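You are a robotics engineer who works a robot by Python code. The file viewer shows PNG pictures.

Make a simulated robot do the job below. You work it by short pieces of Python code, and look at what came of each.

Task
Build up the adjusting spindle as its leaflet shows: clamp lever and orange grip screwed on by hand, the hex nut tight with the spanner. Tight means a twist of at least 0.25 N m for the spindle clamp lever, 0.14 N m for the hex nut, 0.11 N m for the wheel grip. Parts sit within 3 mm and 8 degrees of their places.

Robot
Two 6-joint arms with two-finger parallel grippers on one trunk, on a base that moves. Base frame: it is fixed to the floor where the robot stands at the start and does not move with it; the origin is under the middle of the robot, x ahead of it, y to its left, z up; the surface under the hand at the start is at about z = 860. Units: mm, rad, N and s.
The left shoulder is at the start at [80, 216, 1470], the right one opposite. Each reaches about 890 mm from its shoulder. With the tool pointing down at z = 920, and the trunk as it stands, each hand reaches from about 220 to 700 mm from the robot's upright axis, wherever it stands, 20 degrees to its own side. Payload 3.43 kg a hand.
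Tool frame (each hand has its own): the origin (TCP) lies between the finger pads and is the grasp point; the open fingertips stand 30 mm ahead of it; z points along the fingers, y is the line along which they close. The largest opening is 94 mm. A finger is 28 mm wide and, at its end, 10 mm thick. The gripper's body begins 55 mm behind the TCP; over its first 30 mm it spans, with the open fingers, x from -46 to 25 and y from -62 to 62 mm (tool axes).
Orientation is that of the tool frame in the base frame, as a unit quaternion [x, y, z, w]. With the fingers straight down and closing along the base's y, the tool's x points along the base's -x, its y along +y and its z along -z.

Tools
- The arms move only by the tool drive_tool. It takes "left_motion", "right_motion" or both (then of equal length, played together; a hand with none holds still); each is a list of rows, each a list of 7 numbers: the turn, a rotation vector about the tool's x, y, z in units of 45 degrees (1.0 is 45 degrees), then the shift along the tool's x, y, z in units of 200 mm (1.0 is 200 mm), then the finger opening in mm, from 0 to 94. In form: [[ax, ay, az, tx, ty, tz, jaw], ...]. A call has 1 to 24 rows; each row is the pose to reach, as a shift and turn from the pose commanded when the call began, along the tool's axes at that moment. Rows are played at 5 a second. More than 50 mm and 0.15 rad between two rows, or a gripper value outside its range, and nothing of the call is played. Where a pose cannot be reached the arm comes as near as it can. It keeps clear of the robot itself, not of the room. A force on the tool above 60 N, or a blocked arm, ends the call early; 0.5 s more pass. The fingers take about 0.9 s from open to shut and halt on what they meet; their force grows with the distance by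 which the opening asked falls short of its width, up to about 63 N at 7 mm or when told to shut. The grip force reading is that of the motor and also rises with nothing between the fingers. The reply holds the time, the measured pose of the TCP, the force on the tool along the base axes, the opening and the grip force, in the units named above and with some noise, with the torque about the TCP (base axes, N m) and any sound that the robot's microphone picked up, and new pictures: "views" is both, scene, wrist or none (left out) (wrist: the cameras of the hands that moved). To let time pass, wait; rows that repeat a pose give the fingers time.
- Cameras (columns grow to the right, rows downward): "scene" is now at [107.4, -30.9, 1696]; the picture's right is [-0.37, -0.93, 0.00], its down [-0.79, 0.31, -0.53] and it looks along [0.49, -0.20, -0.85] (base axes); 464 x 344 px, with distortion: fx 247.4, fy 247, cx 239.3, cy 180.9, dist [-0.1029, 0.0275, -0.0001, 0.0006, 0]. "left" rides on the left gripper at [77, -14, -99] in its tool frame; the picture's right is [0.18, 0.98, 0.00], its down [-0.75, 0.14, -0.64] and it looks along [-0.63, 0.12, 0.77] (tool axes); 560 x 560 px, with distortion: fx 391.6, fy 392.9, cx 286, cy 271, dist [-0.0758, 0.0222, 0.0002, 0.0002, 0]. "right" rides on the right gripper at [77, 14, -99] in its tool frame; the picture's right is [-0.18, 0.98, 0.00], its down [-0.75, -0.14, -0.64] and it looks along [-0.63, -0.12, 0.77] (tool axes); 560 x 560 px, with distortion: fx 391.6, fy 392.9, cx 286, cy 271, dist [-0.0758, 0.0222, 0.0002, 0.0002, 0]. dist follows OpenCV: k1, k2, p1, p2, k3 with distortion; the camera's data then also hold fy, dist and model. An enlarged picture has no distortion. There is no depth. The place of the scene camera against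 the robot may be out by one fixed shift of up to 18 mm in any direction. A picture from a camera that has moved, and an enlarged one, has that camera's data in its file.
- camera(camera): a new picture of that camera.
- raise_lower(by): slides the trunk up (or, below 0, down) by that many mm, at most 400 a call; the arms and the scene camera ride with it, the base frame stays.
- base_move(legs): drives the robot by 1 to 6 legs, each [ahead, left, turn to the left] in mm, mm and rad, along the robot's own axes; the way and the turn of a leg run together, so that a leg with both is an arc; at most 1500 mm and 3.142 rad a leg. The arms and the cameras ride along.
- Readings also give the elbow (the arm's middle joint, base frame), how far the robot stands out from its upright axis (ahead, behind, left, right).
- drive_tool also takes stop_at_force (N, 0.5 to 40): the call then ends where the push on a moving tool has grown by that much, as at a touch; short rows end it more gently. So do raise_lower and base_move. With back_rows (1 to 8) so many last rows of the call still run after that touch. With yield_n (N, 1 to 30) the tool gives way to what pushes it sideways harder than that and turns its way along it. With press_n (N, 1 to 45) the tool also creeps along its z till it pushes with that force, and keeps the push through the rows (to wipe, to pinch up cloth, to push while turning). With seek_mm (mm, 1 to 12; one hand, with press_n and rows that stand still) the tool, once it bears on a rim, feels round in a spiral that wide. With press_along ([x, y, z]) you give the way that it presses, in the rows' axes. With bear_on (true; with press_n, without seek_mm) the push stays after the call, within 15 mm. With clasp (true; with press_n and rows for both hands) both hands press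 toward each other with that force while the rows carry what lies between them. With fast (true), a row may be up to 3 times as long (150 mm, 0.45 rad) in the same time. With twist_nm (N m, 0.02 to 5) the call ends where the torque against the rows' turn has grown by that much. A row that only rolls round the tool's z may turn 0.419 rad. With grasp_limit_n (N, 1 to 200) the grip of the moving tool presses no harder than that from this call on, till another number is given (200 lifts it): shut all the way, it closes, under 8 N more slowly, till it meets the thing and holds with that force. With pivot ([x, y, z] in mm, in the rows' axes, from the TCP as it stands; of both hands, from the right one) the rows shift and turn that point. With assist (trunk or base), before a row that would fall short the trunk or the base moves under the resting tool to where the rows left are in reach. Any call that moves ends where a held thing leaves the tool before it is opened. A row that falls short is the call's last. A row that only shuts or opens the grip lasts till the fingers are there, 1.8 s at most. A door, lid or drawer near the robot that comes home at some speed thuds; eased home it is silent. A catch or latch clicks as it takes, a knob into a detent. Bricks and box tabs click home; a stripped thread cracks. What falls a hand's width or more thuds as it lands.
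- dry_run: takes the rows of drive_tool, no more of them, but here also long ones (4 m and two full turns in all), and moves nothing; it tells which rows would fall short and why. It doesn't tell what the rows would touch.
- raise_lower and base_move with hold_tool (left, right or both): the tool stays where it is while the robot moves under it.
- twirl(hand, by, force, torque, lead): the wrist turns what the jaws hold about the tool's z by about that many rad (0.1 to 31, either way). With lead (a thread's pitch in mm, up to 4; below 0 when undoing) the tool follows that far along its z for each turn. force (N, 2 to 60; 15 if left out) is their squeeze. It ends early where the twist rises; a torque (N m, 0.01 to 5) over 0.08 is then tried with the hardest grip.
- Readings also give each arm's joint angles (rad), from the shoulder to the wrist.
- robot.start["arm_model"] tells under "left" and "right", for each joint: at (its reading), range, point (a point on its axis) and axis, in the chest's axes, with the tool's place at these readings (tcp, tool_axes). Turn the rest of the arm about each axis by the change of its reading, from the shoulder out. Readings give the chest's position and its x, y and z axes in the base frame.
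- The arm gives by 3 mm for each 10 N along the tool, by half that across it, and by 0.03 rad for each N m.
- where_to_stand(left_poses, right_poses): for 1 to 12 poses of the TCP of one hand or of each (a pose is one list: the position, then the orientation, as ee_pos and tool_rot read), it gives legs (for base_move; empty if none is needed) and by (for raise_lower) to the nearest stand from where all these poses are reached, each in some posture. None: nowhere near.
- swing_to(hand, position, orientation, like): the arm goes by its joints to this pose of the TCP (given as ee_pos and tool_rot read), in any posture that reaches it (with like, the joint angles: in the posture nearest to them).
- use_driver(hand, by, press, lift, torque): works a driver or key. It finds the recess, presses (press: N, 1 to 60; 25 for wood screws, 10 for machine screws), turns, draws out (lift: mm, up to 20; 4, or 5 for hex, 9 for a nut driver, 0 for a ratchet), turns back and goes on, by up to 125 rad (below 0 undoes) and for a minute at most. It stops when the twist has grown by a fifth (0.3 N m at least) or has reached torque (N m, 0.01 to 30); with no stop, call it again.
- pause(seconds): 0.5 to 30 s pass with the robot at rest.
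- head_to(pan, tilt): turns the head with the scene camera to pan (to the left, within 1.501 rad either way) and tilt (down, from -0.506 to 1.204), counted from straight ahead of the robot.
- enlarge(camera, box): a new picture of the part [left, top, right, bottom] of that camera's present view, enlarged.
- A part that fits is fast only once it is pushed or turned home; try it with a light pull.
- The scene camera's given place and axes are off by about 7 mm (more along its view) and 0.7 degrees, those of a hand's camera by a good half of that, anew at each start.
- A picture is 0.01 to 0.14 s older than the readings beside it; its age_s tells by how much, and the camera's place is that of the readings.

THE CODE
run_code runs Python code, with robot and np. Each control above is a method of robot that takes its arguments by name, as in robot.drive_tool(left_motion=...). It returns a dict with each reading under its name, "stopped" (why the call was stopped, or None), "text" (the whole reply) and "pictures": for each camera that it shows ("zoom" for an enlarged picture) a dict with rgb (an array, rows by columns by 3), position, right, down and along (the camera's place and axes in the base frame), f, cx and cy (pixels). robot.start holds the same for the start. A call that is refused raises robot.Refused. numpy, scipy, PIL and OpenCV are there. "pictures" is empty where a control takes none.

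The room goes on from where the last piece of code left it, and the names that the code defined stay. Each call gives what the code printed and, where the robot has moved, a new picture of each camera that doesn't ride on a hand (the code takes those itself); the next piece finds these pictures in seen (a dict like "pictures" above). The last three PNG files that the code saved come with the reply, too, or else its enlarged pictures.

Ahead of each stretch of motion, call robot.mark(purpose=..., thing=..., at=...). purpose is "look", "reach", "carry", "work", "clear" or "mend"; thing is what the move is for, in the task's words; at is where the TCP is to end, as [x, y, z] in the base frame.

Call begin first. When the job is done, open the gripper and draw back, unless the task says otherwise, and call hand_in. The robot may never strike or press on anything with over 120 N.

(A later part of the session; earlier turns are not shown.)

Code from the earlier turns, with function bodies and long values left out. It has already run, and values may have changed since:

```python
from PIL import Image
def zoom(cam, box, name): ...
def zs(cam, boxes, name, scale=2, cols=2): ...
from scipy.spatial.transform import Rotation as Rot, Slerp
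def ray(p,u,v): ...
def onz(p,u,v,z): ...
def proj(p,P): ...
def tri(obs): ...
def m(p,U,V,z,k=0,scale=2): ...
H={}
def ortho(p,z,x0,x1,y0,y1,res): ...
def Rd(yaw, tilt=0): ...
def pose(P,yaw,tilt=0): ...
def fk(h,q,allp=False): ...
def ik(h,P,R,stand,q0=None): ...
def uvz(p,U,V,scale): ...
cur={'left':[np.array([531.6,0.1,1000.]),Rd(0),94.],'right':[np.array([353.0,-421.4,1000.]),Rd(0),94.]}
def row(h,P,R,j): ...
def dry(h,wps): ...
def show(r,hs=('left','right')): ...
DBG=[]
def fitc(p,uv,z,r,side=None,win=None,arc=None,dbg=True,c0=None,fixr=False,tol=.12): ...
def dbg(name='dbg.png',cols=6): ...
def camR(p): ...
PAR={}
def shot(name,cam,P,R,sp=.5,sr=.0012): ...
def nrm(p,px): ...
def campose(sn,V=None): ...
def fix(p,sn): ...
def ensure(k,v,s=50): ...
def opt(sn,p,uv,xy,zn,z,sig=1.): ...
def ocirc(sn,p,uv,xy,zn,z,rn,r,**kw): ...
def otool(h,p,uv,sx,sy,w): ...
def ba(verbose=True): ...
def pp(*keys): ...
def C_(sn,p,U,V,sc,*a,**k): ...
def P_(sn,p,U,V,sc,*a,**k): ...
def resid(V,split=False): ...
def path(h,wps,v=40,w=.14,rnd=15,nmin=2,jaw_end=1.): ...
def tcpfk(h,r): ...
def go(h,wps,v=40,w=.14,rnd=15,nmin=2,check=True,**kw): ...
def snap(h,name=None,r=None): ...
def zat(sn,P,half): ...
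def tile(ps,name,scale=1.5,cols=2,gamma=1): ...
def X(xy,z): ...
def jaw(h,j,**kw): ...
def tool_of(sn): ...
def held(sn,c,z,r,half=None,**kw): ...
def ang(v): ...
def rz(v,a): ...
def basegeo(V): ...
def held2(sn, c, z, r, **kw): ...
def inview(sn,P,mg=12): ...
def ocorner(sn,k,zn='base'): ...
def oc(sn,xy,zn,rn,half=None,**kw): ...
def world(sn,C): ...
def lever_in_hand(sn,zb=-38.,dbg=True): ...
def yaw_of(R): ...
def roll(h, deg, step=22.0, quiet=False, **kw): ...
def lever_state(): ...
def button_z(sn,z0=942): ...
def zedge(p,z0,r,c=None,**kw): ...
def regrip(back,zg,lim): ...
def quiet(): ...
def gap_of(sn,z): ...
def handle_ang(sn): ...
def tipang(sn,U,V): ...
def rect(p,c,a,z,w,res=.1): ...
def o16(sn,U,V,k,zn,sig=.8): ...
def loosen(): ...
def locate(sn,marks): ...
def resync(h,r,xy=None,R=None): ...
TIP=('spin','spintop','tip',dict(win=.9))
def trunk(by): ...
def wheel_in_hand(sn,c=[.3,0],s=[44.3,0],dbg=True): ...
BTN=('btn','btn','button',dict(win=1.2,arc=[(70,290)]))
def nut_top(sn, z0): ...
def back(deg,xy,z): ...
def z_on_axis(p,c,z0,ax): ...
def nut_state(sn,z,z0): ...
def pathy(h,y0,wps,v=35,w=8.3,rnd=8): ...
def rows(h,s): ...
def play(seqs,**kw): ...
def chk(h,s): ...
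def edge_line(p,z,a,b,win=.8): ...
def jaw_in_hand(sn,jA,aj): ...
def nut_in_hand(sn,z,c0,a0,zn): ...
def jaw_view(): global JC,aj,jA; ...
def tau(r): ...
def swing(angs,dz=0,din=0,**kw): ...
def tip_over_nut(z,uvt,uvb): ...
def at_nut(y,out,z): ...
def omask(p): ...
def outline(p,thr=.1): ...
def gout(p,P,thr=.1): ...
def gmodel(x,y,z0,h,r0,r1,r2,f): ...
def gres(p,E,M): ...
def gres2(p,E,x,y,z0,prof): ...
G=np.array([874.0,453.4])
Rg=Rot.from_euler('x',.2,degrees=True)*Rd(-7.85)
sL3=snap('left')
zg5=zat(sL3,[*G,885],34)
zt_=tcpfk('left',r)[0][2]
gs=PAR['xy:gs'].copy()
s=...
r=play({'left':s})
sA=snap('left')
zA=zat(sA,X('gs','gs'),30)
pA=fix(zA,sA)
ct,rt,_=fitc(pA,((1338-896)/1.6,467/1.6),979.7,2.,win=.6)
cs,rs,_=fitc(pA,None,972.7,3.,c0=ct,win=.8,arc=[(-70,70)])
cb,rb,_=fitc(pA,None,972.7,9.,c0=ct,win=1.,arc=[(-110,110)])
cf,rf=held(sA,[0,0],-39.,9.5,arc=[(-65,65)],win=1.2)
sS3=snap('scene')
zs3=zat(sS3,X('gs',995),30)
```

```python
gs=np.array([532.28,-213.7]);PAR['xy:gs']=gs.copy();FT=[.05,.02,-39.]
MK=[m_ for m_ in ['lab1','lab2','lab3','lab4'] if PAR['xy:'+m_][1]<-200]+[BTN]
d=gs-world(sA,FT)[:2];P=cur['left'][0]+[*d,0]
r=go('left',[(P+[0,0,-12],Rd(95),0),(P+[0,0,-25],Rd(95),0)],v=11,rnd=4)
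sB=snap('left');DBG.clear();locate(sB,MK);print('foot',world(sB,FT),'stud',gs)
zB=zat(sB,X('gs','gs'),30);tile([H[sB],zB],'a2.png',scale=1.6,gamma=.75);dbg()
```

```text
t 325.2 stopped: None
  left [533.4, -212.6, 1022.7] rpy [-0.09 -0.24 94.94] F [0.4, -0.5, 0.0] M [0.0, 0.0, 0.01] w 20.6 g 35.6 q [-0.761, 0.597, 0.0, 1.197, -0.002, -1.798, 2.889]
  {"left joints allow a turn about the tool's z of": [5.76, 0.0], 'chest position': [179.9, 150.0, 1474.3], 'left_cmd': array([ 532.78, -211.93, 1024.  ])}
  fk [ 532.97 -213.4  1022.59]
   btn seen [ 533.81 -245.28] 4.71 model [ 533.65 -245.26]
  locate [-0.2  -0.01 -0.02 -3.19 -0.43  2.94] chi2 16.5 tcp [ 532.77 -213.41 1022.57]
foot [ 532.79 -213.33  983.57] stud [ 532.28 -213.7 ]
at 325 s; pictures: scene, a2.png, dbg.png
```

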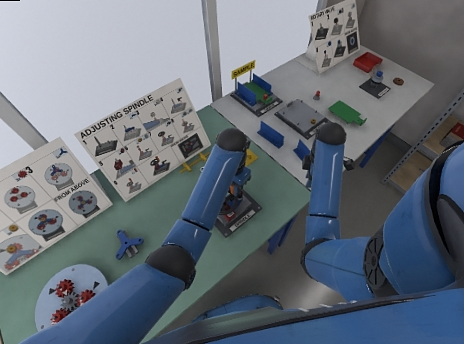

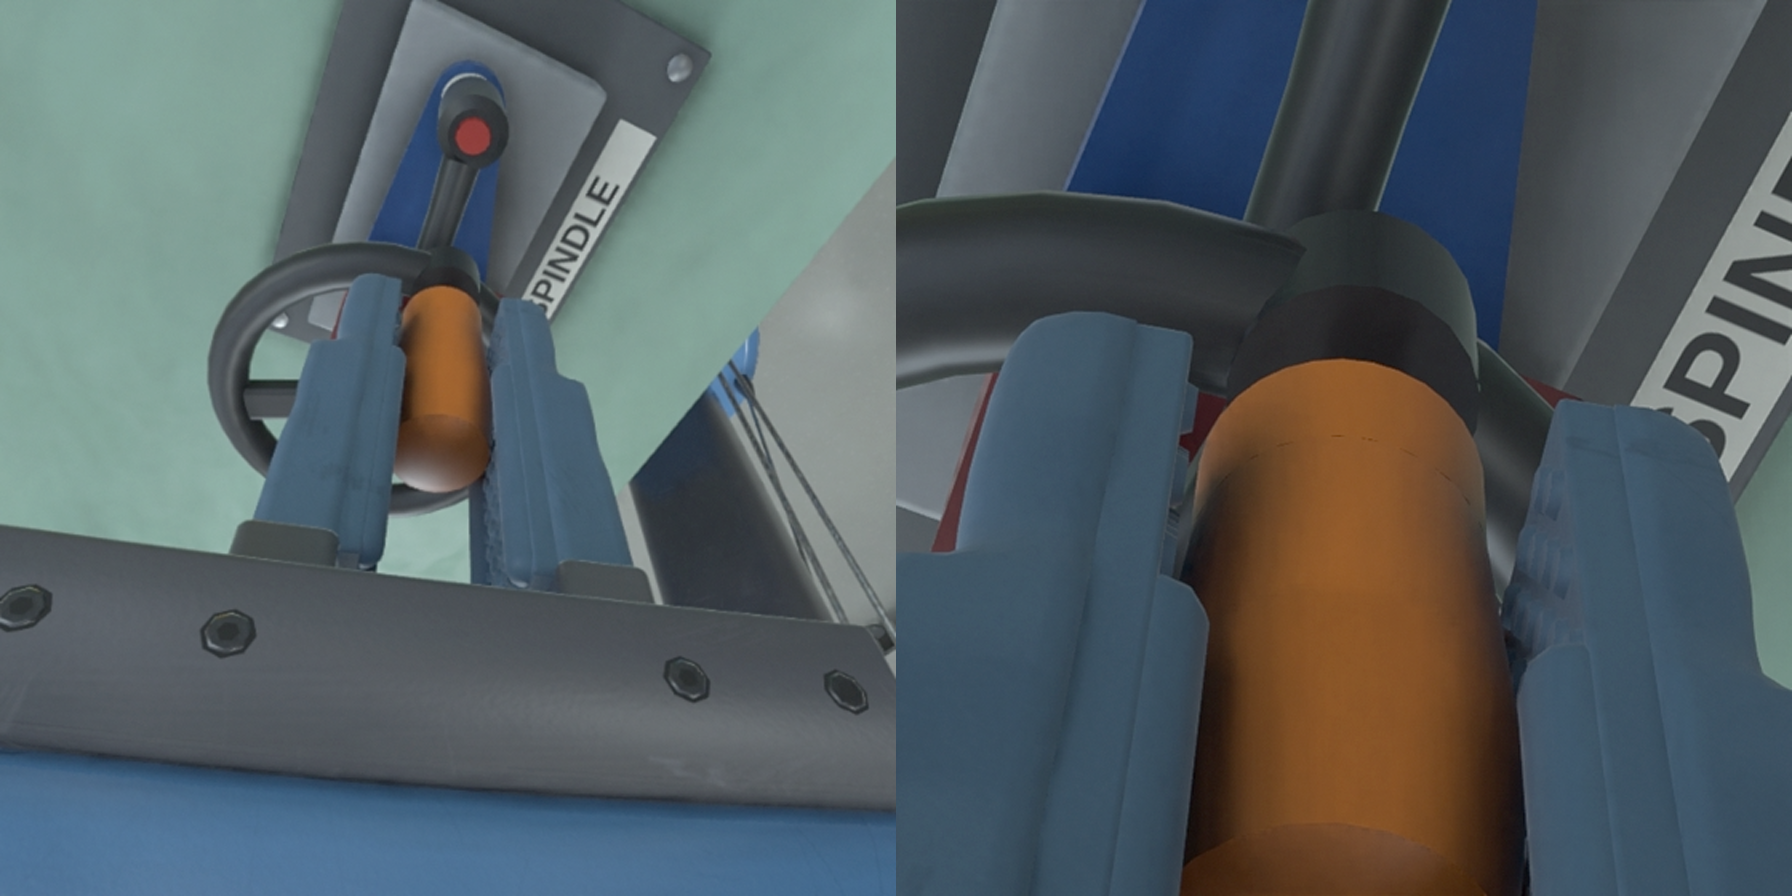

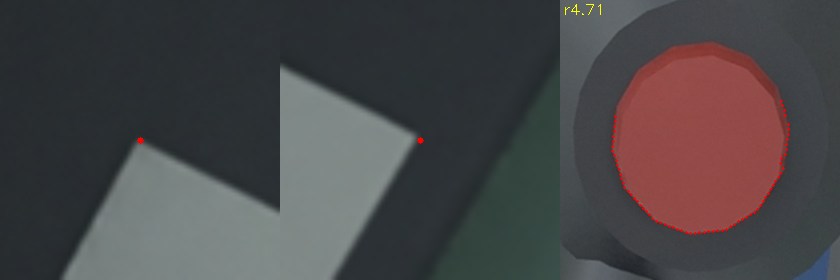

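```python
def gap(sn,dbg_=True,zf=-39.):
    P,R=tool_of(sn);z=zat(sn,np.r_[gs,975],18);p=fix(z,sn)
    cb,rb,_=fitc(p,None,972.7,9.,c0=gs,win=1.,arc=[(-50,60)],fixr=True)
    cf,rf=held(sn,[0,0],zf,9.5,arc=[(-60,60)],win=1.2,fixr=True)
    print('  boss',cb,'foot in hand',cf,'foot',world(sn,[*cf,zf]));return z
gap(sB)
P=cur['left'][0]+[-.5,-.3,0];PXY=P[:2].copy()
r=play({'left':[(P+[0,0,-dz],Rd(95),0.) for dz in (1.5,3,4.2,5.4,6.5,7.5,8.5,9.5,10.5)]},stop_at_force=3.5)
sC=snap('left');DBG.clear();locate(sC,MK);z=gap(sC)
tile([H[sC],z],'a2.png',scale=1.6,gamma=.75);dbg()
```

```text
boss [ 532.34 -213.95] foot in hand [0.05 0.02] foot [ 532.79 -213.33  983.57]
  (pose estimate reset to the reading; aim was [ 532.28 -212.23 1013.5 ] )
t 327.9 stopped: stopped in row 9 (left hand): the force on the tool changed by as much as was asked; the commanded pose now lies on the row's line, as far along as the tool got
  left [532.6, -212.8, 1013.6] rpy [-0.01 -0.16 95.19] F [-0.7, 1.5, 1.3] M [-0.01, -0.03, 0.02] w 20.6 g 36.5 q [-0.761, 0.593, 0.0, 1.176, -0.002, -1.773, 2.89]
  {"left joints allow a turn about the tool's z of": [5.76, 0.0], 'chest position': [179.8, 150.3, 1474.3], 'stopped in row 9 (left hand)': "the force on the tool changed by as much as was asked; the commanded pose now lies on the row's line, as far along as the tool got", 'left_cmd': array([ 532.28, -212.23, 1013.5 ])}
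  fk [ 532.85 -213.06 1013.7 ]
   btn seen [ 533.99 -245.24] 4.7 model [ 533.65 -245.26]
  locate [-0.33 -0.09  0.06 -3.13  0.08  2.8 ] chi2 15.3 tcp [ 532.52 -213.16 1013.76]
  boss [ 532.45 -212.73] foot in hand [-0.09  0.05] foot [ 532.5  -213.2   974.76]
at 328 s; pictures: scene, a2.png, dbg.png
```

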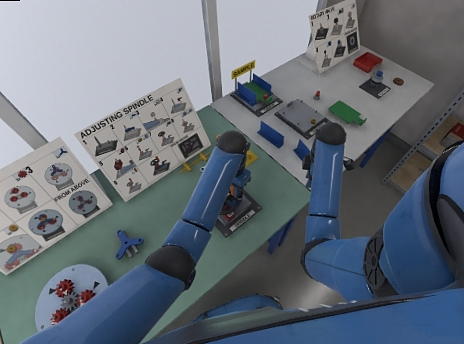

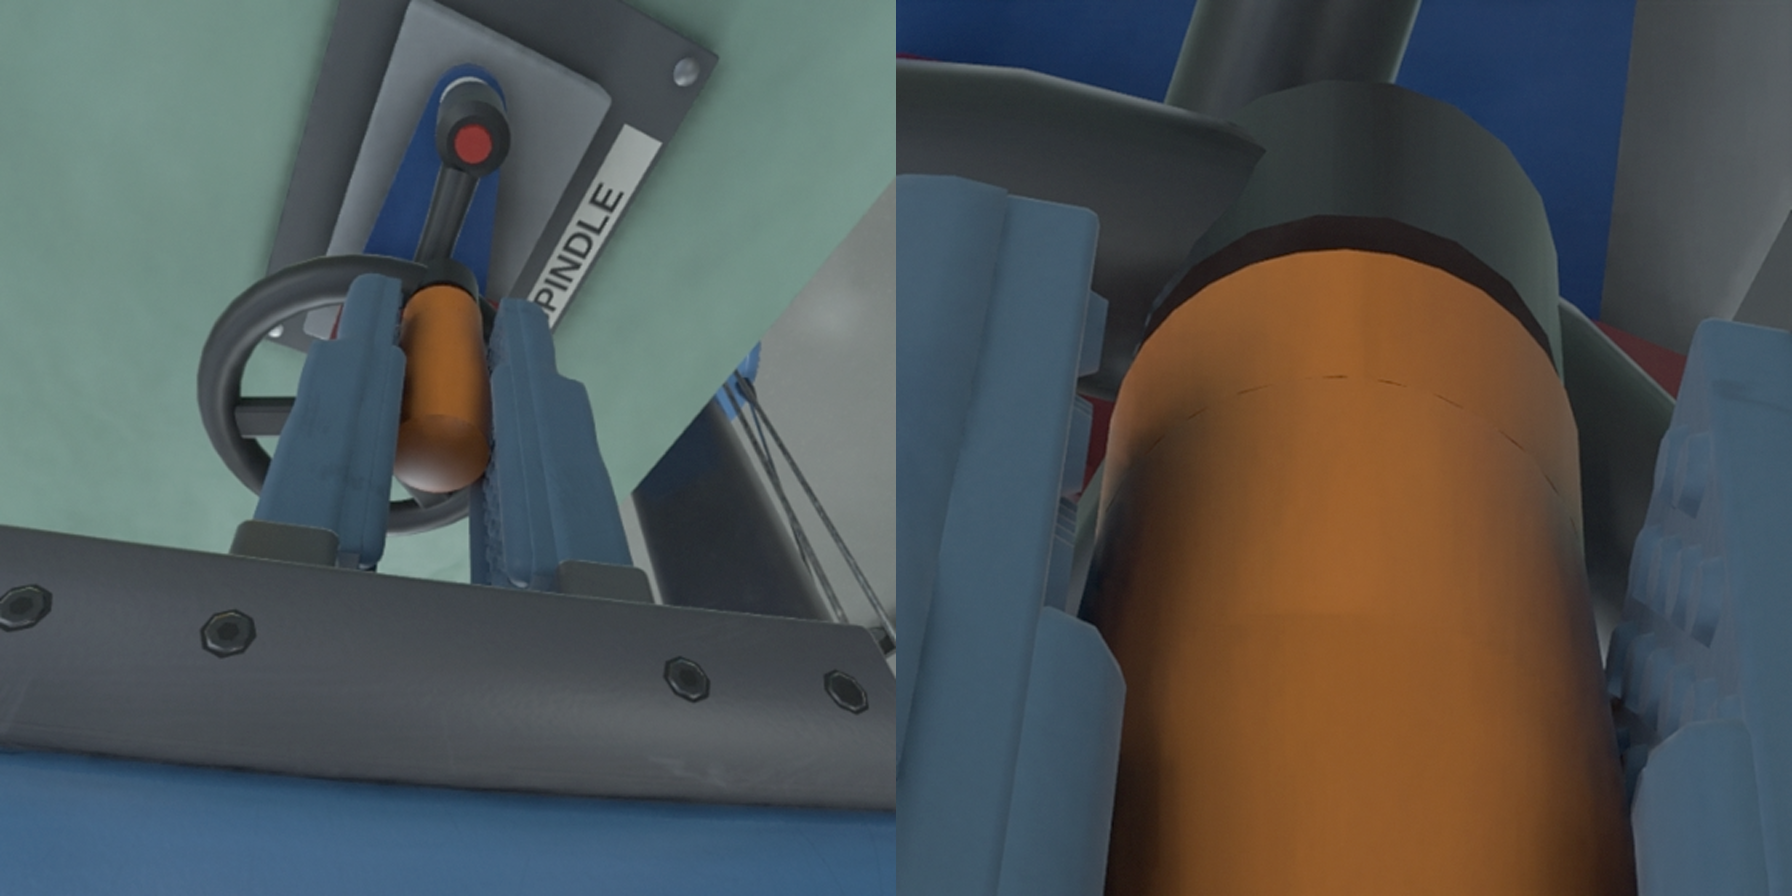

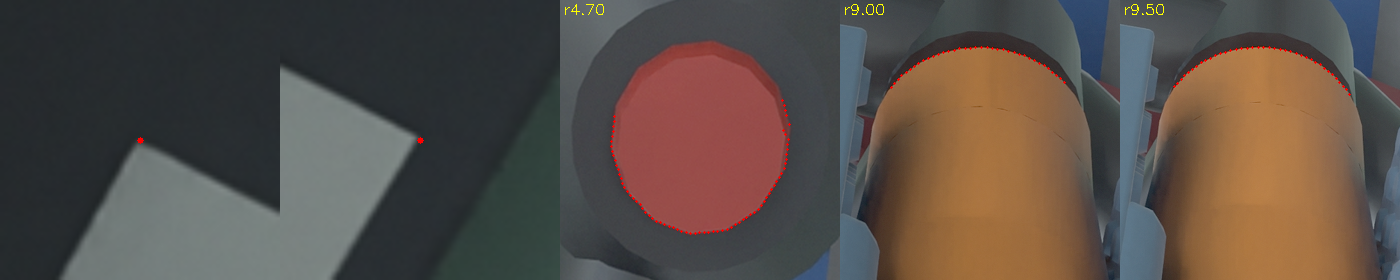

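```python
resync('left',r,R=Rd(95))
robot.mark(purpose='work',thing='orange wheel grip',at=[532.3,-213.3,1010.])
r=roll('left',327,step=22,press_n=3,twist_nm=.15)
sD=snap('left');z=zat(sD,np.r_[gs,975],18);tile([H[sD],z],'a2.png',scale=1.6,gamma=.75)
print(cur['left'][0],yaw_of(cur['left'][1]))
```

```text
t 332.2 stopped: None
  left [533.2, -213.4, 1013.1] rpy [ -0.1   -0.05 128.05] F [1.0, 1.2, 3.3] M [-0.02, 0.01, 0.02] w 20.6 g 35.5 q [-0.761, 0.593, 0.0, 1.175, -0.002, -1.77, -2.819]
  {"left joints allow a turn about the tool's z of": [0.175, -5.76], 'chest position': [179.6, 150.4, 1474.3]}
  fk [ 533.02 -213.47 1013.38]
[ 532.28 -212.23 1012.88] 127.99999999999997
at 332 s; pictures: scene, a2.png
```

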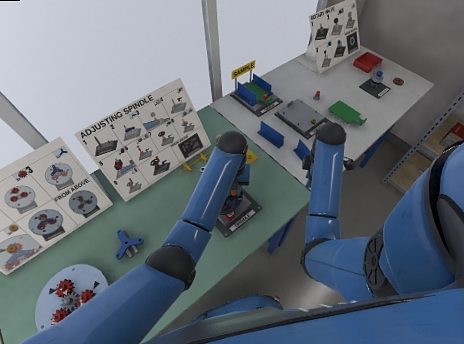

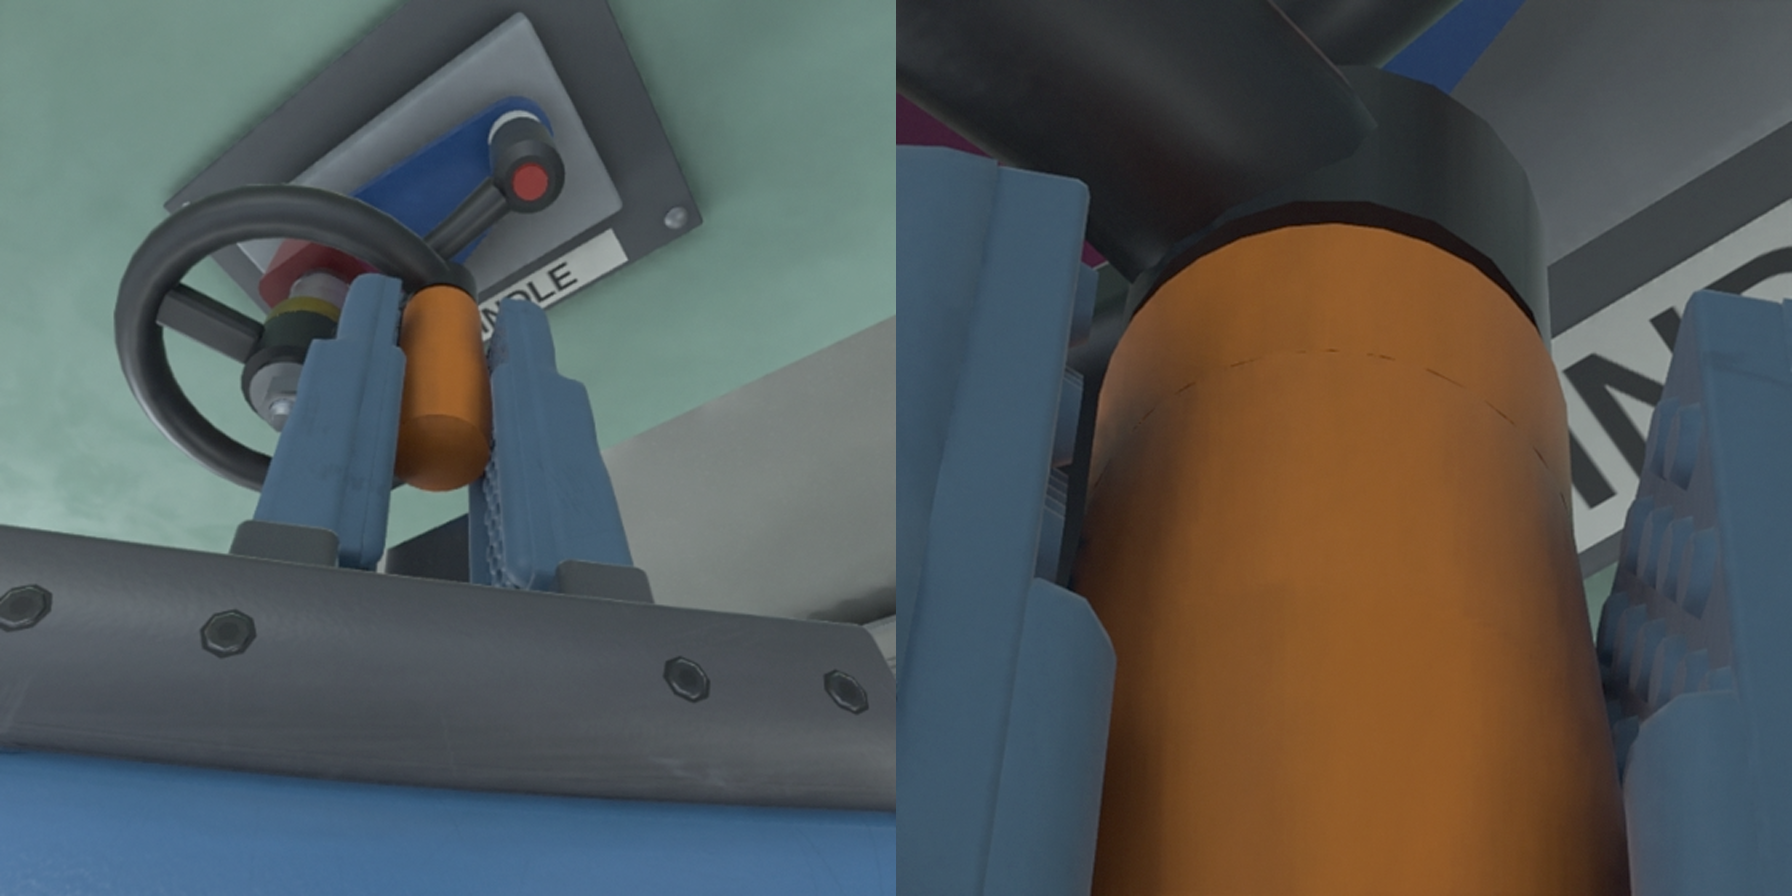

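```python
def stroke(lim=40,deg=327,tw=.15,press=3):
    r=jaw('left',29)
    r=roll('left',-327,step=23.5)
    r=jaw('left',0,grasp_limit_n=lim)
    sn=snap('left');z0=zat(sn,np.r_[gs,975],18)
    r=roll('left',deg,step=22,press_n=press,twist_nm=tw)
    sn=snap('left');z=zat(sn,np.r_[gs,975],18);tile([z0,z],'a2.png',scale=1.6,gamma=.65);return r
r=stroke()
```

```text
t 333.3 stopped: None
  left [531.7, -213.3, 1012.4] rpy [ -0.1   -0.05 127.9 ] F [0.6, 0.9, -1.1] M [-0.02, -0.04, -0.03] w 28.7 g 0.1 q [-0.761, 0.592, 0.0, 1.176, -0.002, -1.768, -2.82]
  {'left_mean force': [0.27, 0.73, 1.17], 'right_mean force': [0.03, -0.3, -0.1], "left joints allow a turn about the tool's z of": [0.175, -5.76], 'chest position': [179.9, 150.4, 1474.3], 'left_cmd': array([ 532.28, -212.23, 1012.88])}
  fk [ 533.06 -213.59 1013.14]
t 336.6 stopped: None
  left [531.8, -213.4, 1012.0] rpy [-0.23  0.25 95.43] F [-0.1, -0.3, 0.2] M [0.0, 0.02, -0.01] w 28.7 g 0.1 q [-0.761, 0.586, 0.0, 1.183, -0.002, -1.765, 2.894]
  {"left joints allow a turn about the tool's z of": [5.76, 0.0], 'chest position': [179.9, 150.1, 1474.3]}
  fk [ 532.74 -212.76 1012.07]
t 337.6 stopped: None
  left [532.9, -214.0, 1012.5] rpy [-0.39  0.42 94.94] F [3.8, -0.3, 1.0] M [0.02, 0.0, 0.0] w 20.3 g 36.6 q [-0.761, 0.586, 0.0, 1.182, -0.003, -1.763, 2.887]
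  {'left_mean force': [0.85, 0.32, 0.34], 'right_mean force': [-0.2, 0.07, -0.09], "left joints allow a turn about the tool's z of": [5.76, 0.0], 'chest position': [180.1, 150.2, 1474.3], 'left_cmd': array([ 532.28, -212.23, 1012.88])}
  fk [ 533.01 -212.91 1011.75]
t 341.8 stopped: None
  left [532.5, -213.3, 1010.7] rpy [ -0.1   -0.05 127.79] F [1.8, 1.1, 3.4] M [0.07, 0.01, 0.03] w 20.3 g 37.3 q [-0.761, 0.595, 0.0, 1.164, -0.002, -1.761, -2.82]
  {"left joints allow a turn about the tool's z of": [0.175, -5.76], 'chest position': [178.8, 152.7, 1470.1]}
  fk [ 533.28 -214.21 1010.97]
at 342 s; pictures: scene, a2.png
```

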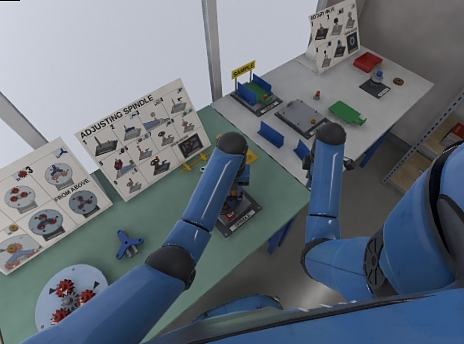

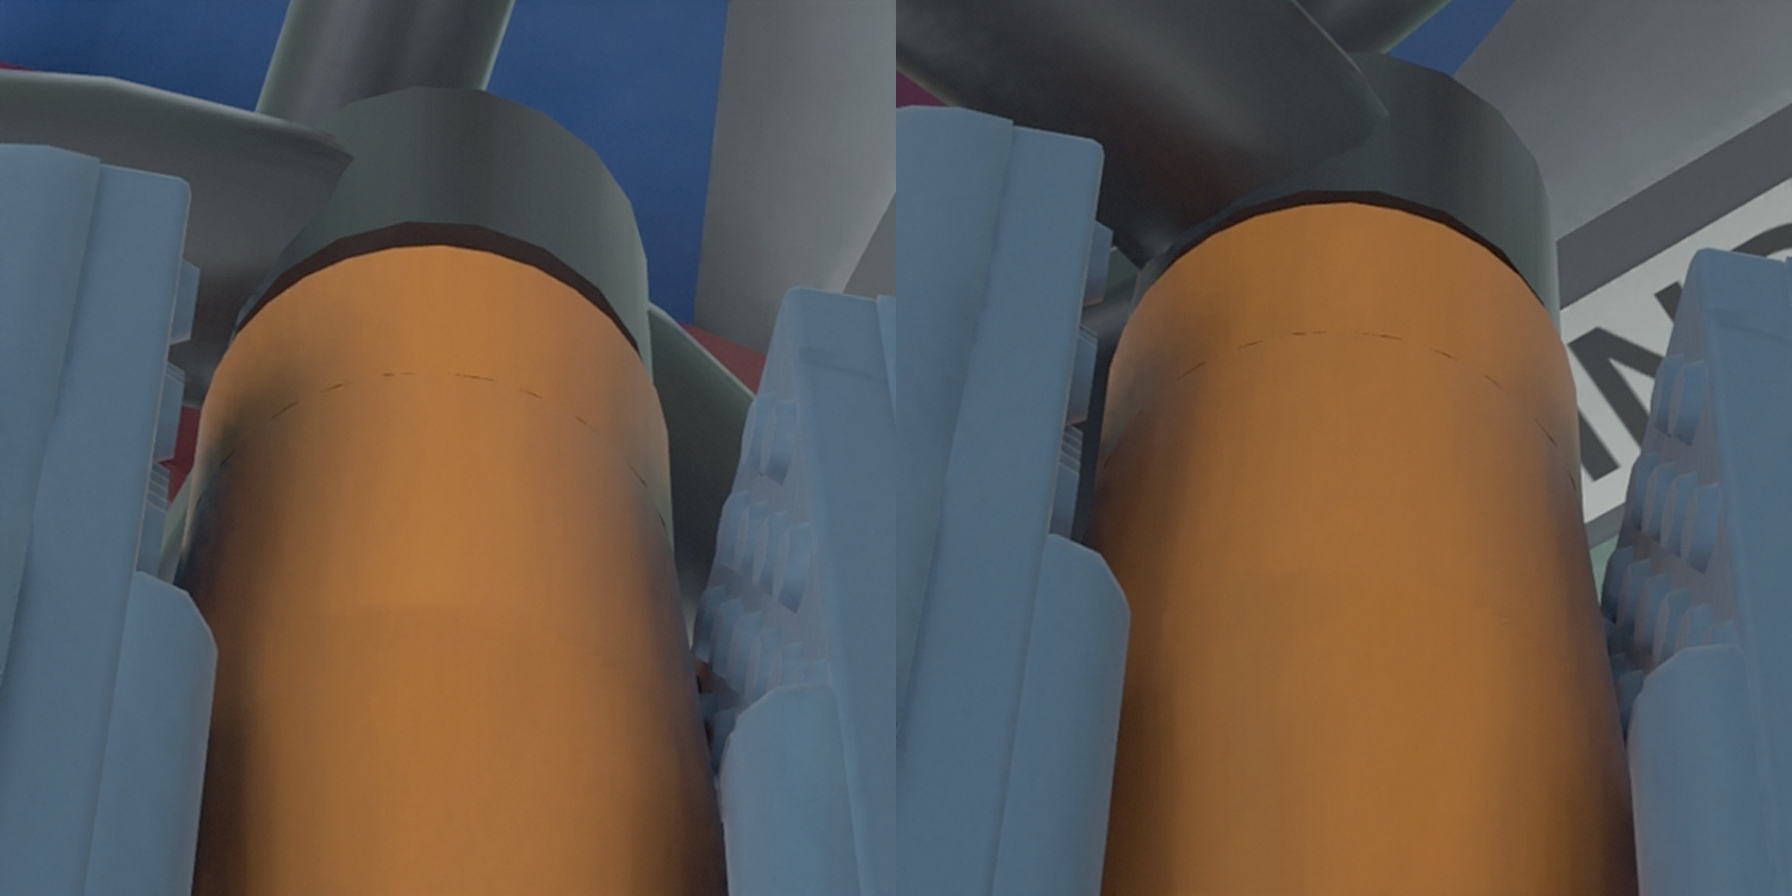

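```python
def stroke(lim=40,deg=327,tw=.15,press=3,d=(0,0,1.),back=327,step=22):
    r=play({'left':[(cur['left'][0]+d,cur['left'][1],29.)]*3})
    r=roll('left',-back,step=23.5)
    r=jaw('left',0,grasp_limit_n=lim)
    sn=snap('left');z0=zat(sn,np.r_[gs,975],18)
    r=roll('left',deg,step=step,press_n=press,twist_nm=tw)
    sn=snap('left');z=zat(sn,np.r_[gs,975],18);tile([z0,z],'a2.png',scale=1.6,gamma=.65);return r
r=stroke(d=(.45,.15,1.))
```

```text
t 342.9 stopped: None
  left [532.5, -213.7, 1011.1] rpy [ -0.1   -0.05 127.79] F [0.6, 0.2, 0.4] M [0.03, -0.02, 0.01] w 29.4 g 0.0 q [-0.761, 0.595, 0.0, 1.166, -0.002, -1.765, -2.822]
  {'left_mean force': [0.04, 0.35, -0.2], 'right_mean force': [-0.22, 0.12, -0.01], "left joints allow a turn about the tool's z of": [0.175, -5.76], 'chest position': [178.8, 149.3, 1471.5], 'left_cmd': array([ 532.73, -212.08, 1011.47])}
  fk [ 533.13 -213.78 1011.61]
t 346.2 stopped: None
  left [532.2, -213.4, 1010.5] rpy [ 0.25  0.07 95.43] F [-0.3, -0.1, -0.3] M [-0.02, -0.01, -0.02] w 29.4 g 0.1 q [-0.759, 0.592, 0.0, 1.169, 0.002, -1.761, 2.892]
  {"left joints allow a turn about the tool's z of": [5.76, 0.0], 'chest position': [178.6, 149.2, 1471.5]}
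  fk [ 533.38 -213.66 1010.91]
t 347.4 stopped: None
  left [532.5, -213.2, 1010.7] rpy [-0.15  0.33 95.35] F [2.2, -1.6, 0.4] M [-0.02, 0.09, -0.02] w 20.4 g 34.6 q [-0.759, 0.585, 0.0, 1.182, 0.0, -1.761, 2.892]
  {'left_mean force': [0.47, -0.27, 0.29], 'right_mean force': [0.2, 0.05, -0.27], "left joints allow a turn about the tool's z of": [5.76, 0.0], 'chest position': [179.6, 149.7, 1472.7], 'left_cmd': array([ 532.73, -212.08, 1011.47])}
  fk [ 533.46 -212.69 1011.2 ]
t 351.6 stopped: None
  left [532.8, -212.7, 1010.1] rpy [ -0.15   0.05 127.9 ] F [1.4, -1.3, 3.5] M [0.05, 0.0, 0.02] w 20.4 g 34.4 q [-0.761, 0.59, 0.0, 1.171, -0.002, -1.759, -2.822]
  {"left joints allow a turn about the tool's z of": [0.175, -5.76], 'chest position': [179.2, 150.2, 1472.7]}
  fk [ 533.07 -213.62 1010.45]
at 352 s; pictures: scene, a2.png
```

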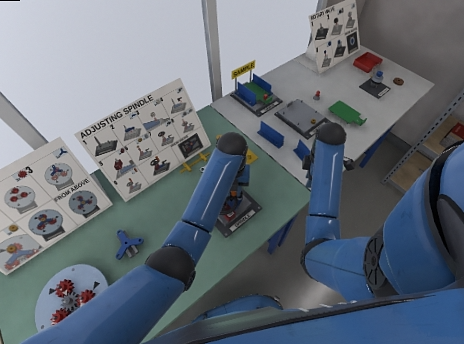

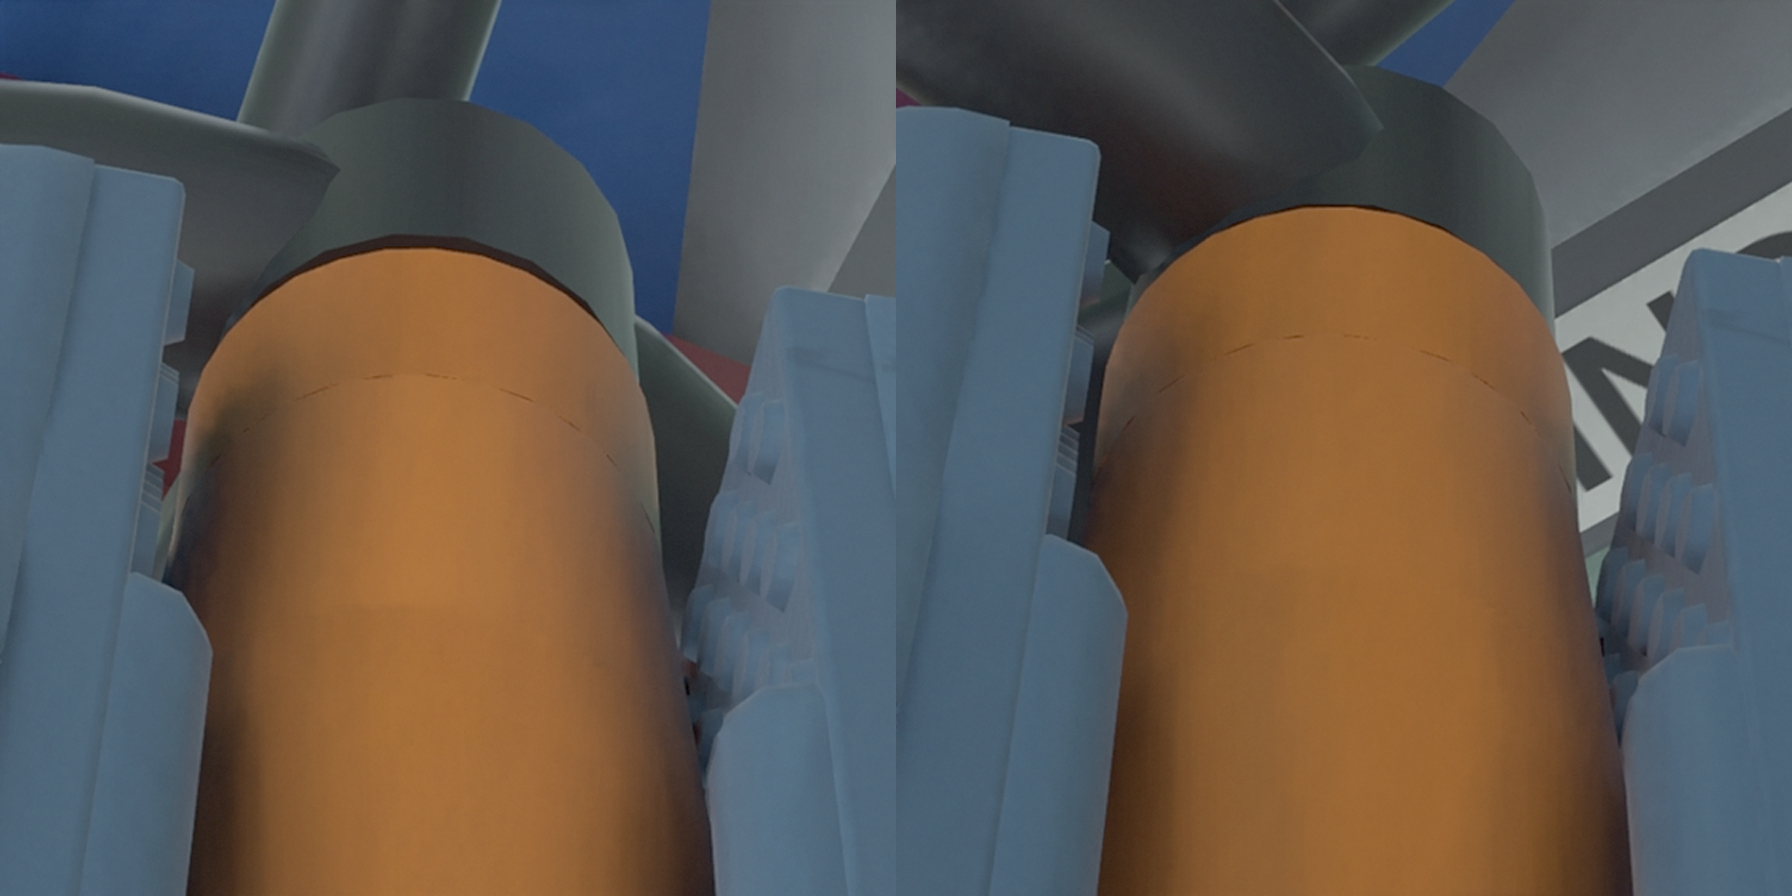

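```python
r=stroke(d=(.25,-.15,1.2),tw=.12)
```

```text
t 352.7 stopped: None
  left [532.4, -212.5, 1010.1] rpy [ -0.15   0.05 127.95] F [0.7, -0.8, 0.1] M [0.0, -0.02, -0.02] w 29.4 g 0.1 q [-0.761, 0.59, 0.0, 1.171, -0.002, -1.761, -2.82]
  {'left_mean force': [-0.03, 0.16, 0.0], 'right_mean force': [0.26, -0.08, -0.16], "left joints allow a turn about the tool's z of": [0.175, -5.76], 'chest position': [179.2, 150.1, 1472.7], 'left_cmd': array([ 532.98, -212.23, 1011.15])}
  fk [ 532.93 -213.23 1010.45]
t 356.0 stopped: None
  left [532.9, -212.9, 1010.5] rpy [ 0.    0.   95.27] F [0.4, 0.3, 0.5] M [0.02, -0.01, 0.02] w 29.4 g 0.1 q [-0.759, 0.592, 0.0, 1.169, 0.0, -1.761, 2.89]
  {"left joints allow a turn about the tool's z of": [5.76, 0.0], 'chest position': [179.2, 150.2, 1472.7]}
  fk [ 533.76 -213.52 1010.91]
t 357.1 stopped: None
  left [532.9, -213.2, 1010.2] rpy [-0.16  0.01 95.27] F [1.6, -1.7, 0.1] M [0.0, 0.01, -0.01] w 20.5 g 37.8 q [-0.761, 0.59, 0.0, 1.171, -0.002, -1.759, 2.89]
  {'left_mean force': [0.51, -0.82, 0.22], 'right_mean force': [0.36, 0.07, 0.01], "left joints allow a turn about the tool's z of": [5.76, 0.0], 'chest position': [179.5, 149.9, 1472.7], 'left_cmd': array([ 532.98, -212.23, 1011.15])}
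  fk [ 533.05 -213.62 1010.45]
t 361.3 stopped: None
  left [533.1, -213.8, 1008.3] rpy [ -0.15   0.05 127.95] F [1.5, -1.3, 2.5] M [0.05, 0.03, 0.01] w 20.5 g 37.5 q [-0.761, 0.592, 0.0, 1.166, -0.002, -1.756, -2.82]
  {"left joints allow a turn about the tool's z of": [0.175, -5.76], 'chest position': [179.2, 150.1, 1472.7]}
  fk [ 533.28 -214.21 1009.95]
at 361 s; pictures: scene, a2.png
```

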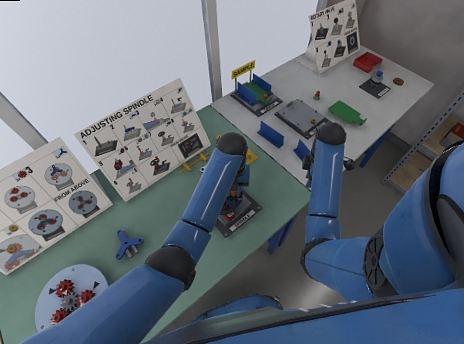

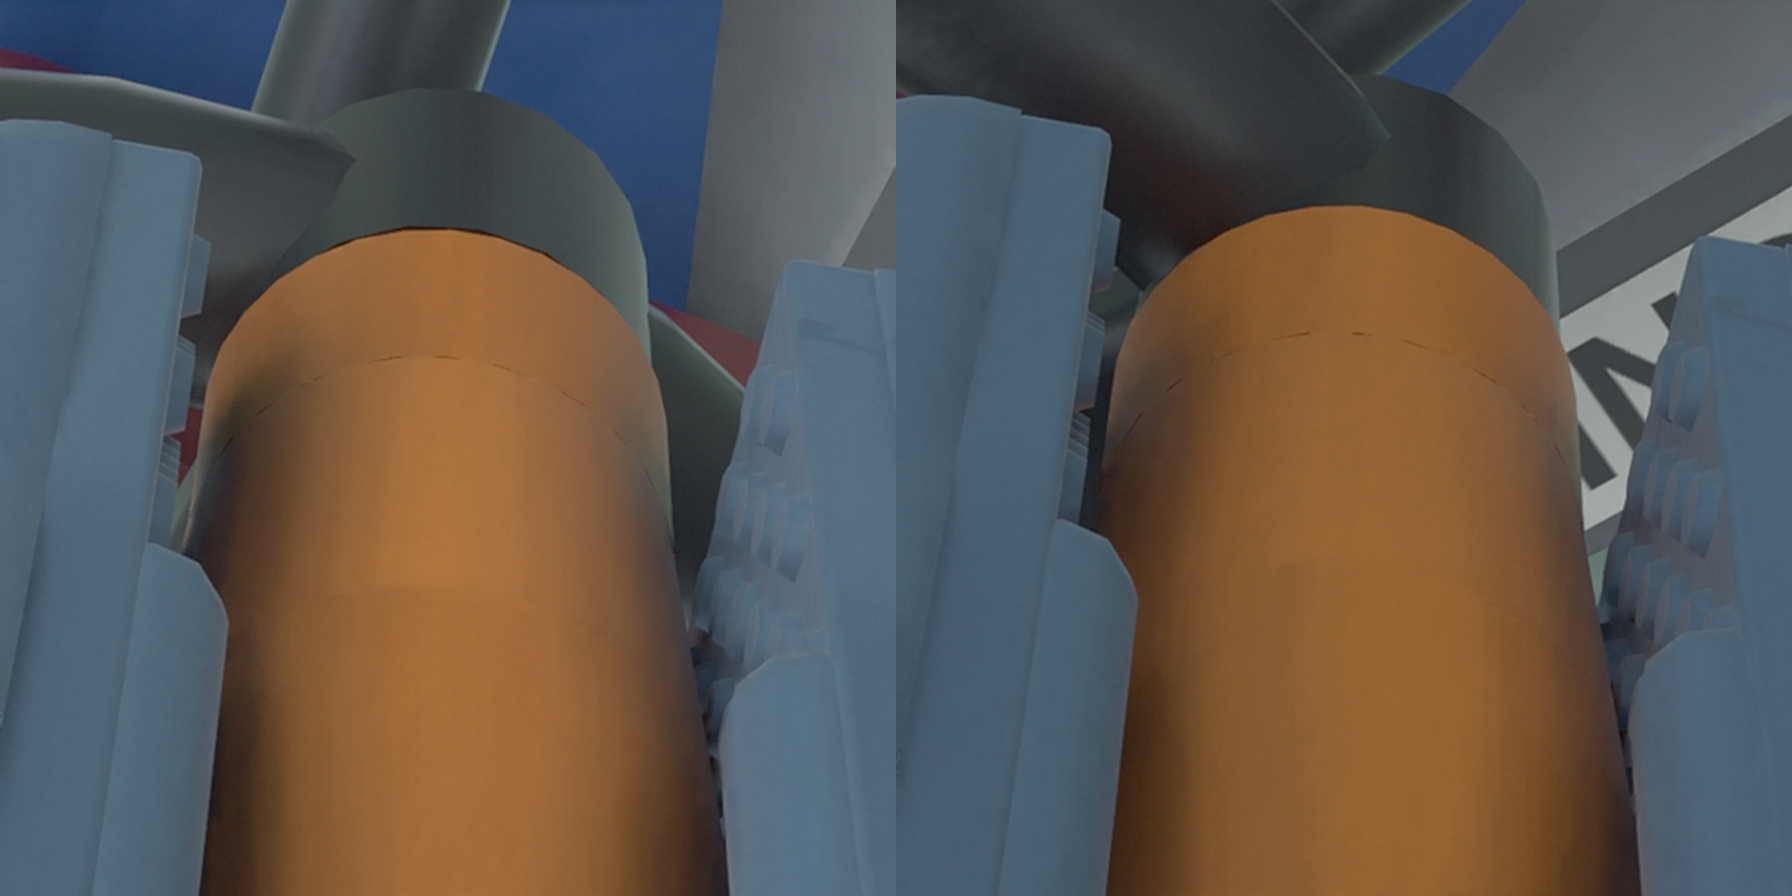

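```python
r=stroke(lim=200,deg=265,step=12,d=(.25,-.3,1.1),tw=.15)
print([l for l in r['text'].split('\n') if 'sound' in l.lower() or 'crack' in l.lower()])
sE=snap('left');tile([H[sE]],'a1.png',scale=1.7,gamma=.75)
```

```text
t 362.0 stopped: None
  left [533.1, -213.9, 1007.9] rpy [ -0.1   -0.05 127.9 ] F [-0.7, 0.2, -0.5] M [0.01, 0.0, -0.02] w 29.4 g 0.1 q [-0.759, 0.592, 0.0, 1.164, -0.002, -1.754, -2.822]
  {'left_mean force': [-0.15, 0.42, 0.7], 'right_mean force': [0.28, 0.23, -0.01], "left joints allow a turn about the tool's z of": [0.175, -5.76], 'chest position': [179.1, 150.2, 1472.7], 'left_cmd': array([ 533.23, -212.53, 1010.55])}
  fk [ 534.34 -213.88 1009.32]
t 365.4 stopped: None
  left [533.6, -214.3, 1008.7] rpy [-0.08  0.08 95.27] F [0.7, -1.1, 0.3] M [0.02, 0.01, 0.02] w 29.4 g 0.1 q [-0.759, 0.593, 0.0, 1.162, 0.0, -1.756, 2.892]
  {"left joints allow a turn about the tool's z of": [5.76, 0.0], 'chest position': [179.2, 150.2, 1472.7]}
  fk [ 533.83 -213.72 1009.23]
t 366.6 stopped: None
  left [533.2, -214.0, 1008.8] rpy [ 0.16 -0.01 95.03] F [-2.8, -0.6, 0.9] M [-0.01, 0.03, 0.0] w 20.5 g 62.5 q [-0.759, 0.592, 0.0, 1.164, 0.002, -1.758, 2.887]
  {'left_mean force': [-0.55, -0.12, -0.05], 'right_mean force': [-0.31, 0.0, 0.08], "left joints allow a turn about the tool's z of": [5.76, 0.0], 'chest position': [178.2, 149.7, 1472.0], 'left_cmd': array([ 533.23, -212.53, 1010.55])}
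  fk [ 533.28 -213.38 1009.32]
t 369.6 stopped: stopped in row 13 (left hand): the torque grew by the amount asked; the commanded pose is now the measured one
  left [533.6, -213.5, 1008.5] rpy [ -0.08  -0.14 -30.6 ] F [0.8, -1.3, 0.7] M [-0.04, 0.0, -0.11] w 20.5 g 62.5 q [-0.759, 0.59, 0.0, 1.169, 0.0, -1.756, 0.693]
  {"left joints allow a turn about the tool's z of": [3.665, -2.269], 'chest position': [178.6, 149.7, 1472.0], 'stopped in row 13 (left hand)': 'the torque grew by the amount asked; the commanded pose is now the measured one'}
  fk [ 533.77 -213.55 1009.81]
[]
at 370 s; pictures: scene, a2.png, a1.png
```

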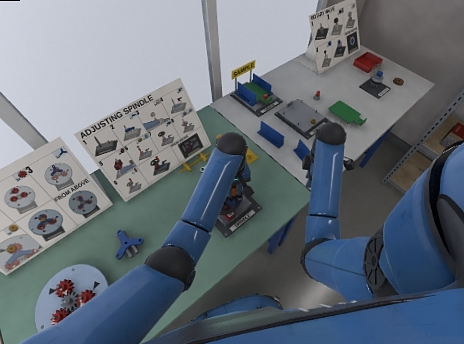

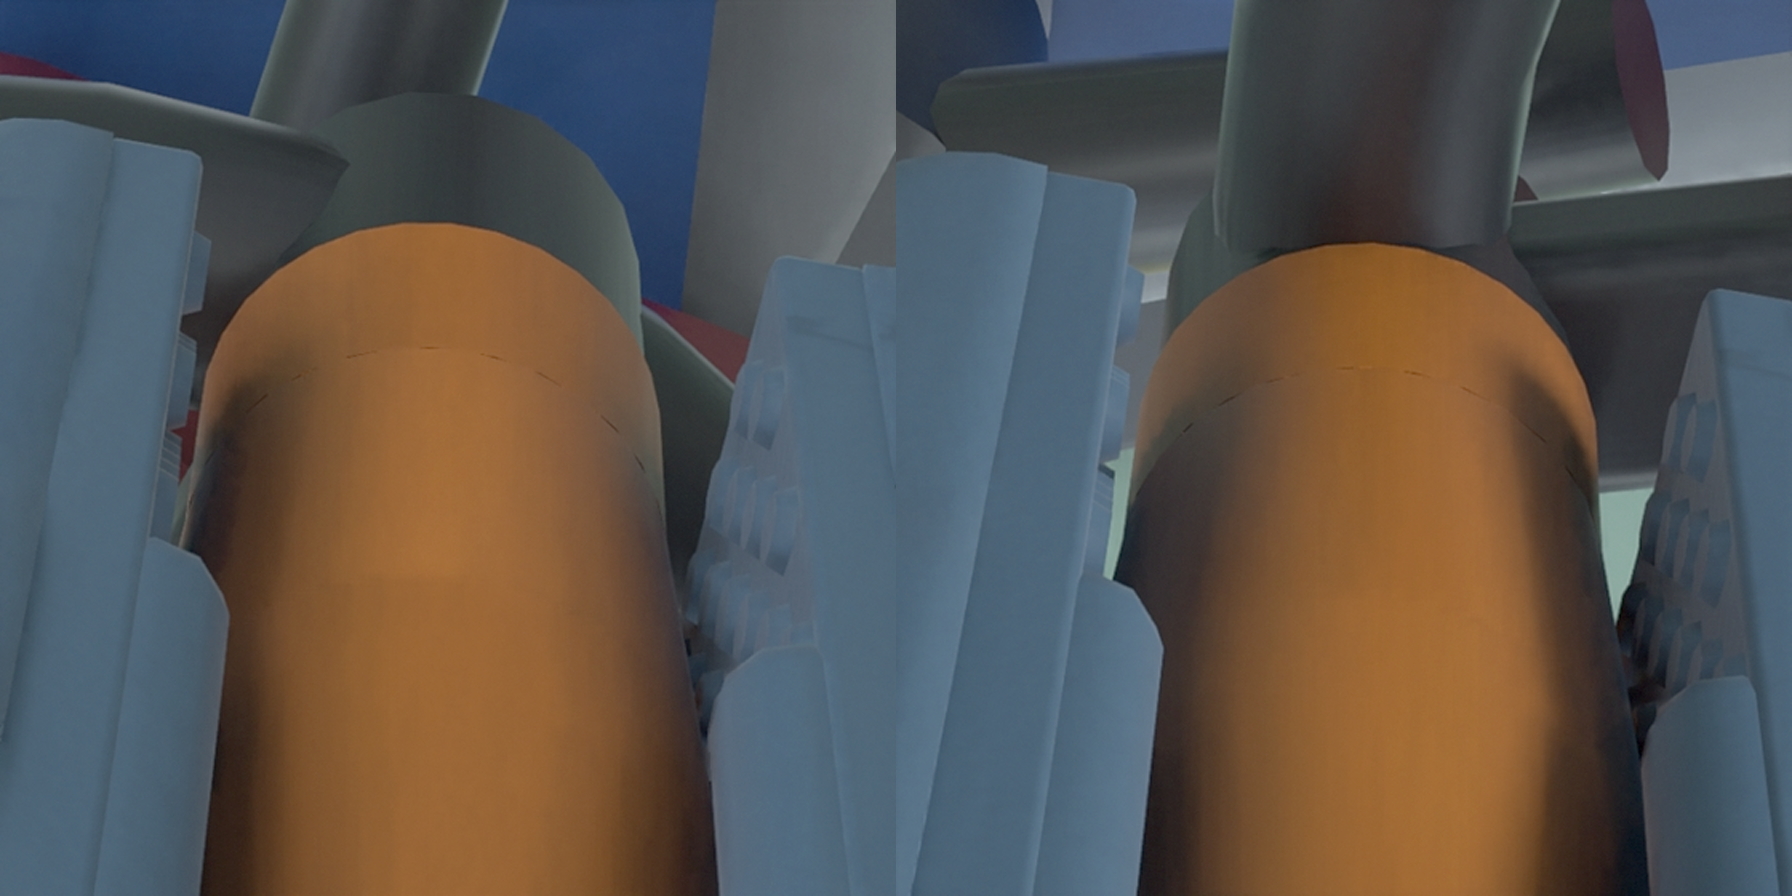

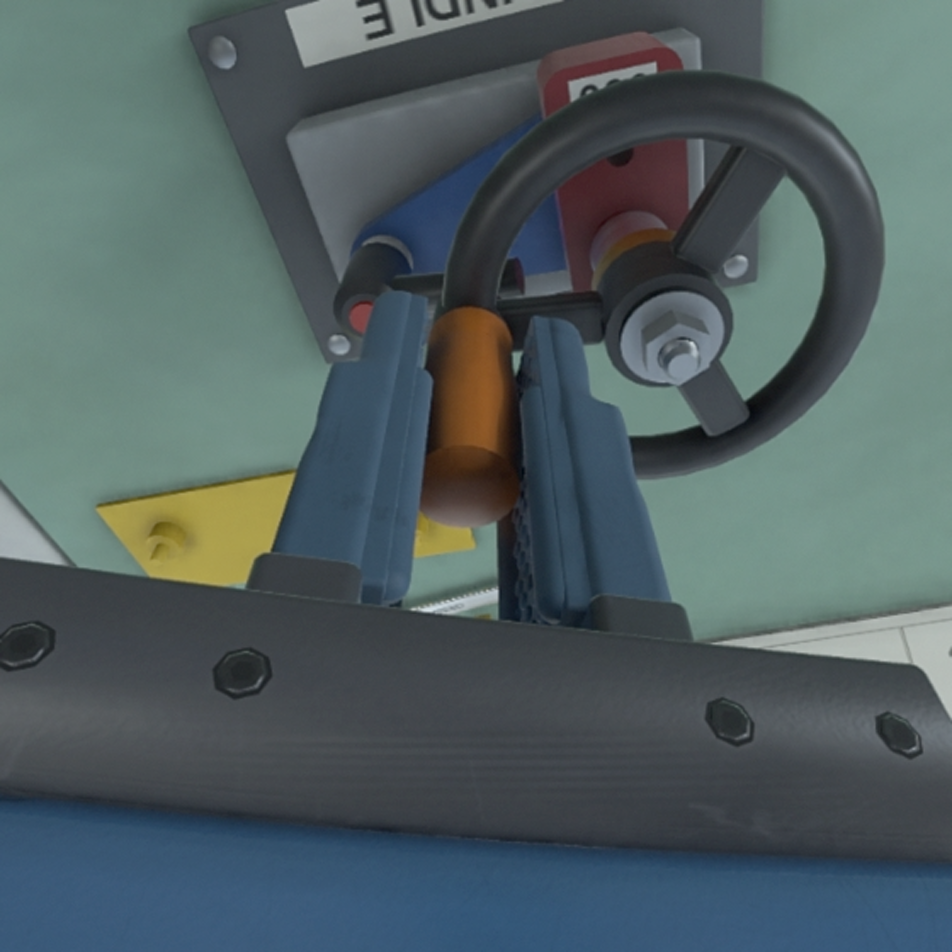

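```python
def nutview(name=None):
    sn=snap('left');DBG.clear()
    mk=[m_ for m_ in ['lab1','lab2','lab3','lab4'] if inview(sn,X(m_,'base'))]
    locate(sn,mk+[TIP])
    z=zat(sn,X('spin',984),16);im=rect(fix(z,sn),PAR['xy:spin'],0,984.5,13,.04)
    z2=zat(sn,X('spin',970),60);im2=rect(fix(z2,sn),PAR['xy:spin'],-7.5,969,52,.16)
    return sn,np.hstack([im,im2])
sF,imF=nutview()
cur['left'][0]=tcpfk('left',r)[0].copy()
r=roll('left',15,step=5,twist_nm=.42)
sG,imG=nutview();Image.fromarray(np.vstack([imF,imG])).save('a1.png');dbg()
```

```text
spin seen [ 544.15 -170.6 ] 3.02 model [ 543.57 -170.89]
  locate [-0.67 -0.3   0.    1.71  2.33 -2.09] chi2 5.8 tcp [ 533.1  -213.85 1009.81]
t 370.9 stopped: stopped in row 4 (left hand): the torque grew by the amount asked; the commanded pose is now the measured one
  left [533.6, -213.7, 1008.4] rpy [ -0.18  -0.19 -40.24] F [0.0, -0.8, 0.8] M [-0.01, 0.04, -0.07] w 20.5 g 62.6 q [-0.757, 0.59, 0.0, 1.166, 0.002, -1.754, 0.525]
  {"left joints allow a turn about the tool's z of": [3.491, -2.443], 'chest position': [178.3, 149.9, 1472.0], 'stopped in row 4 (left hand)': 'the torque grew by the amount asked; the commanded pose is now the measured one'}
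  fk [ 534.39 -213.18 1008.85]
   spin seen [ 544.06 -170.06] 3.0 model [ 543.57 -170.89]
  locate [-0.95 -0.83  0.62  0.85  3.32 -2.35] chi2 10.9 tcp [ 533.44 -214.01 1009.47]
at 371 s; pictures: scene, a1.png, dbg.png
```

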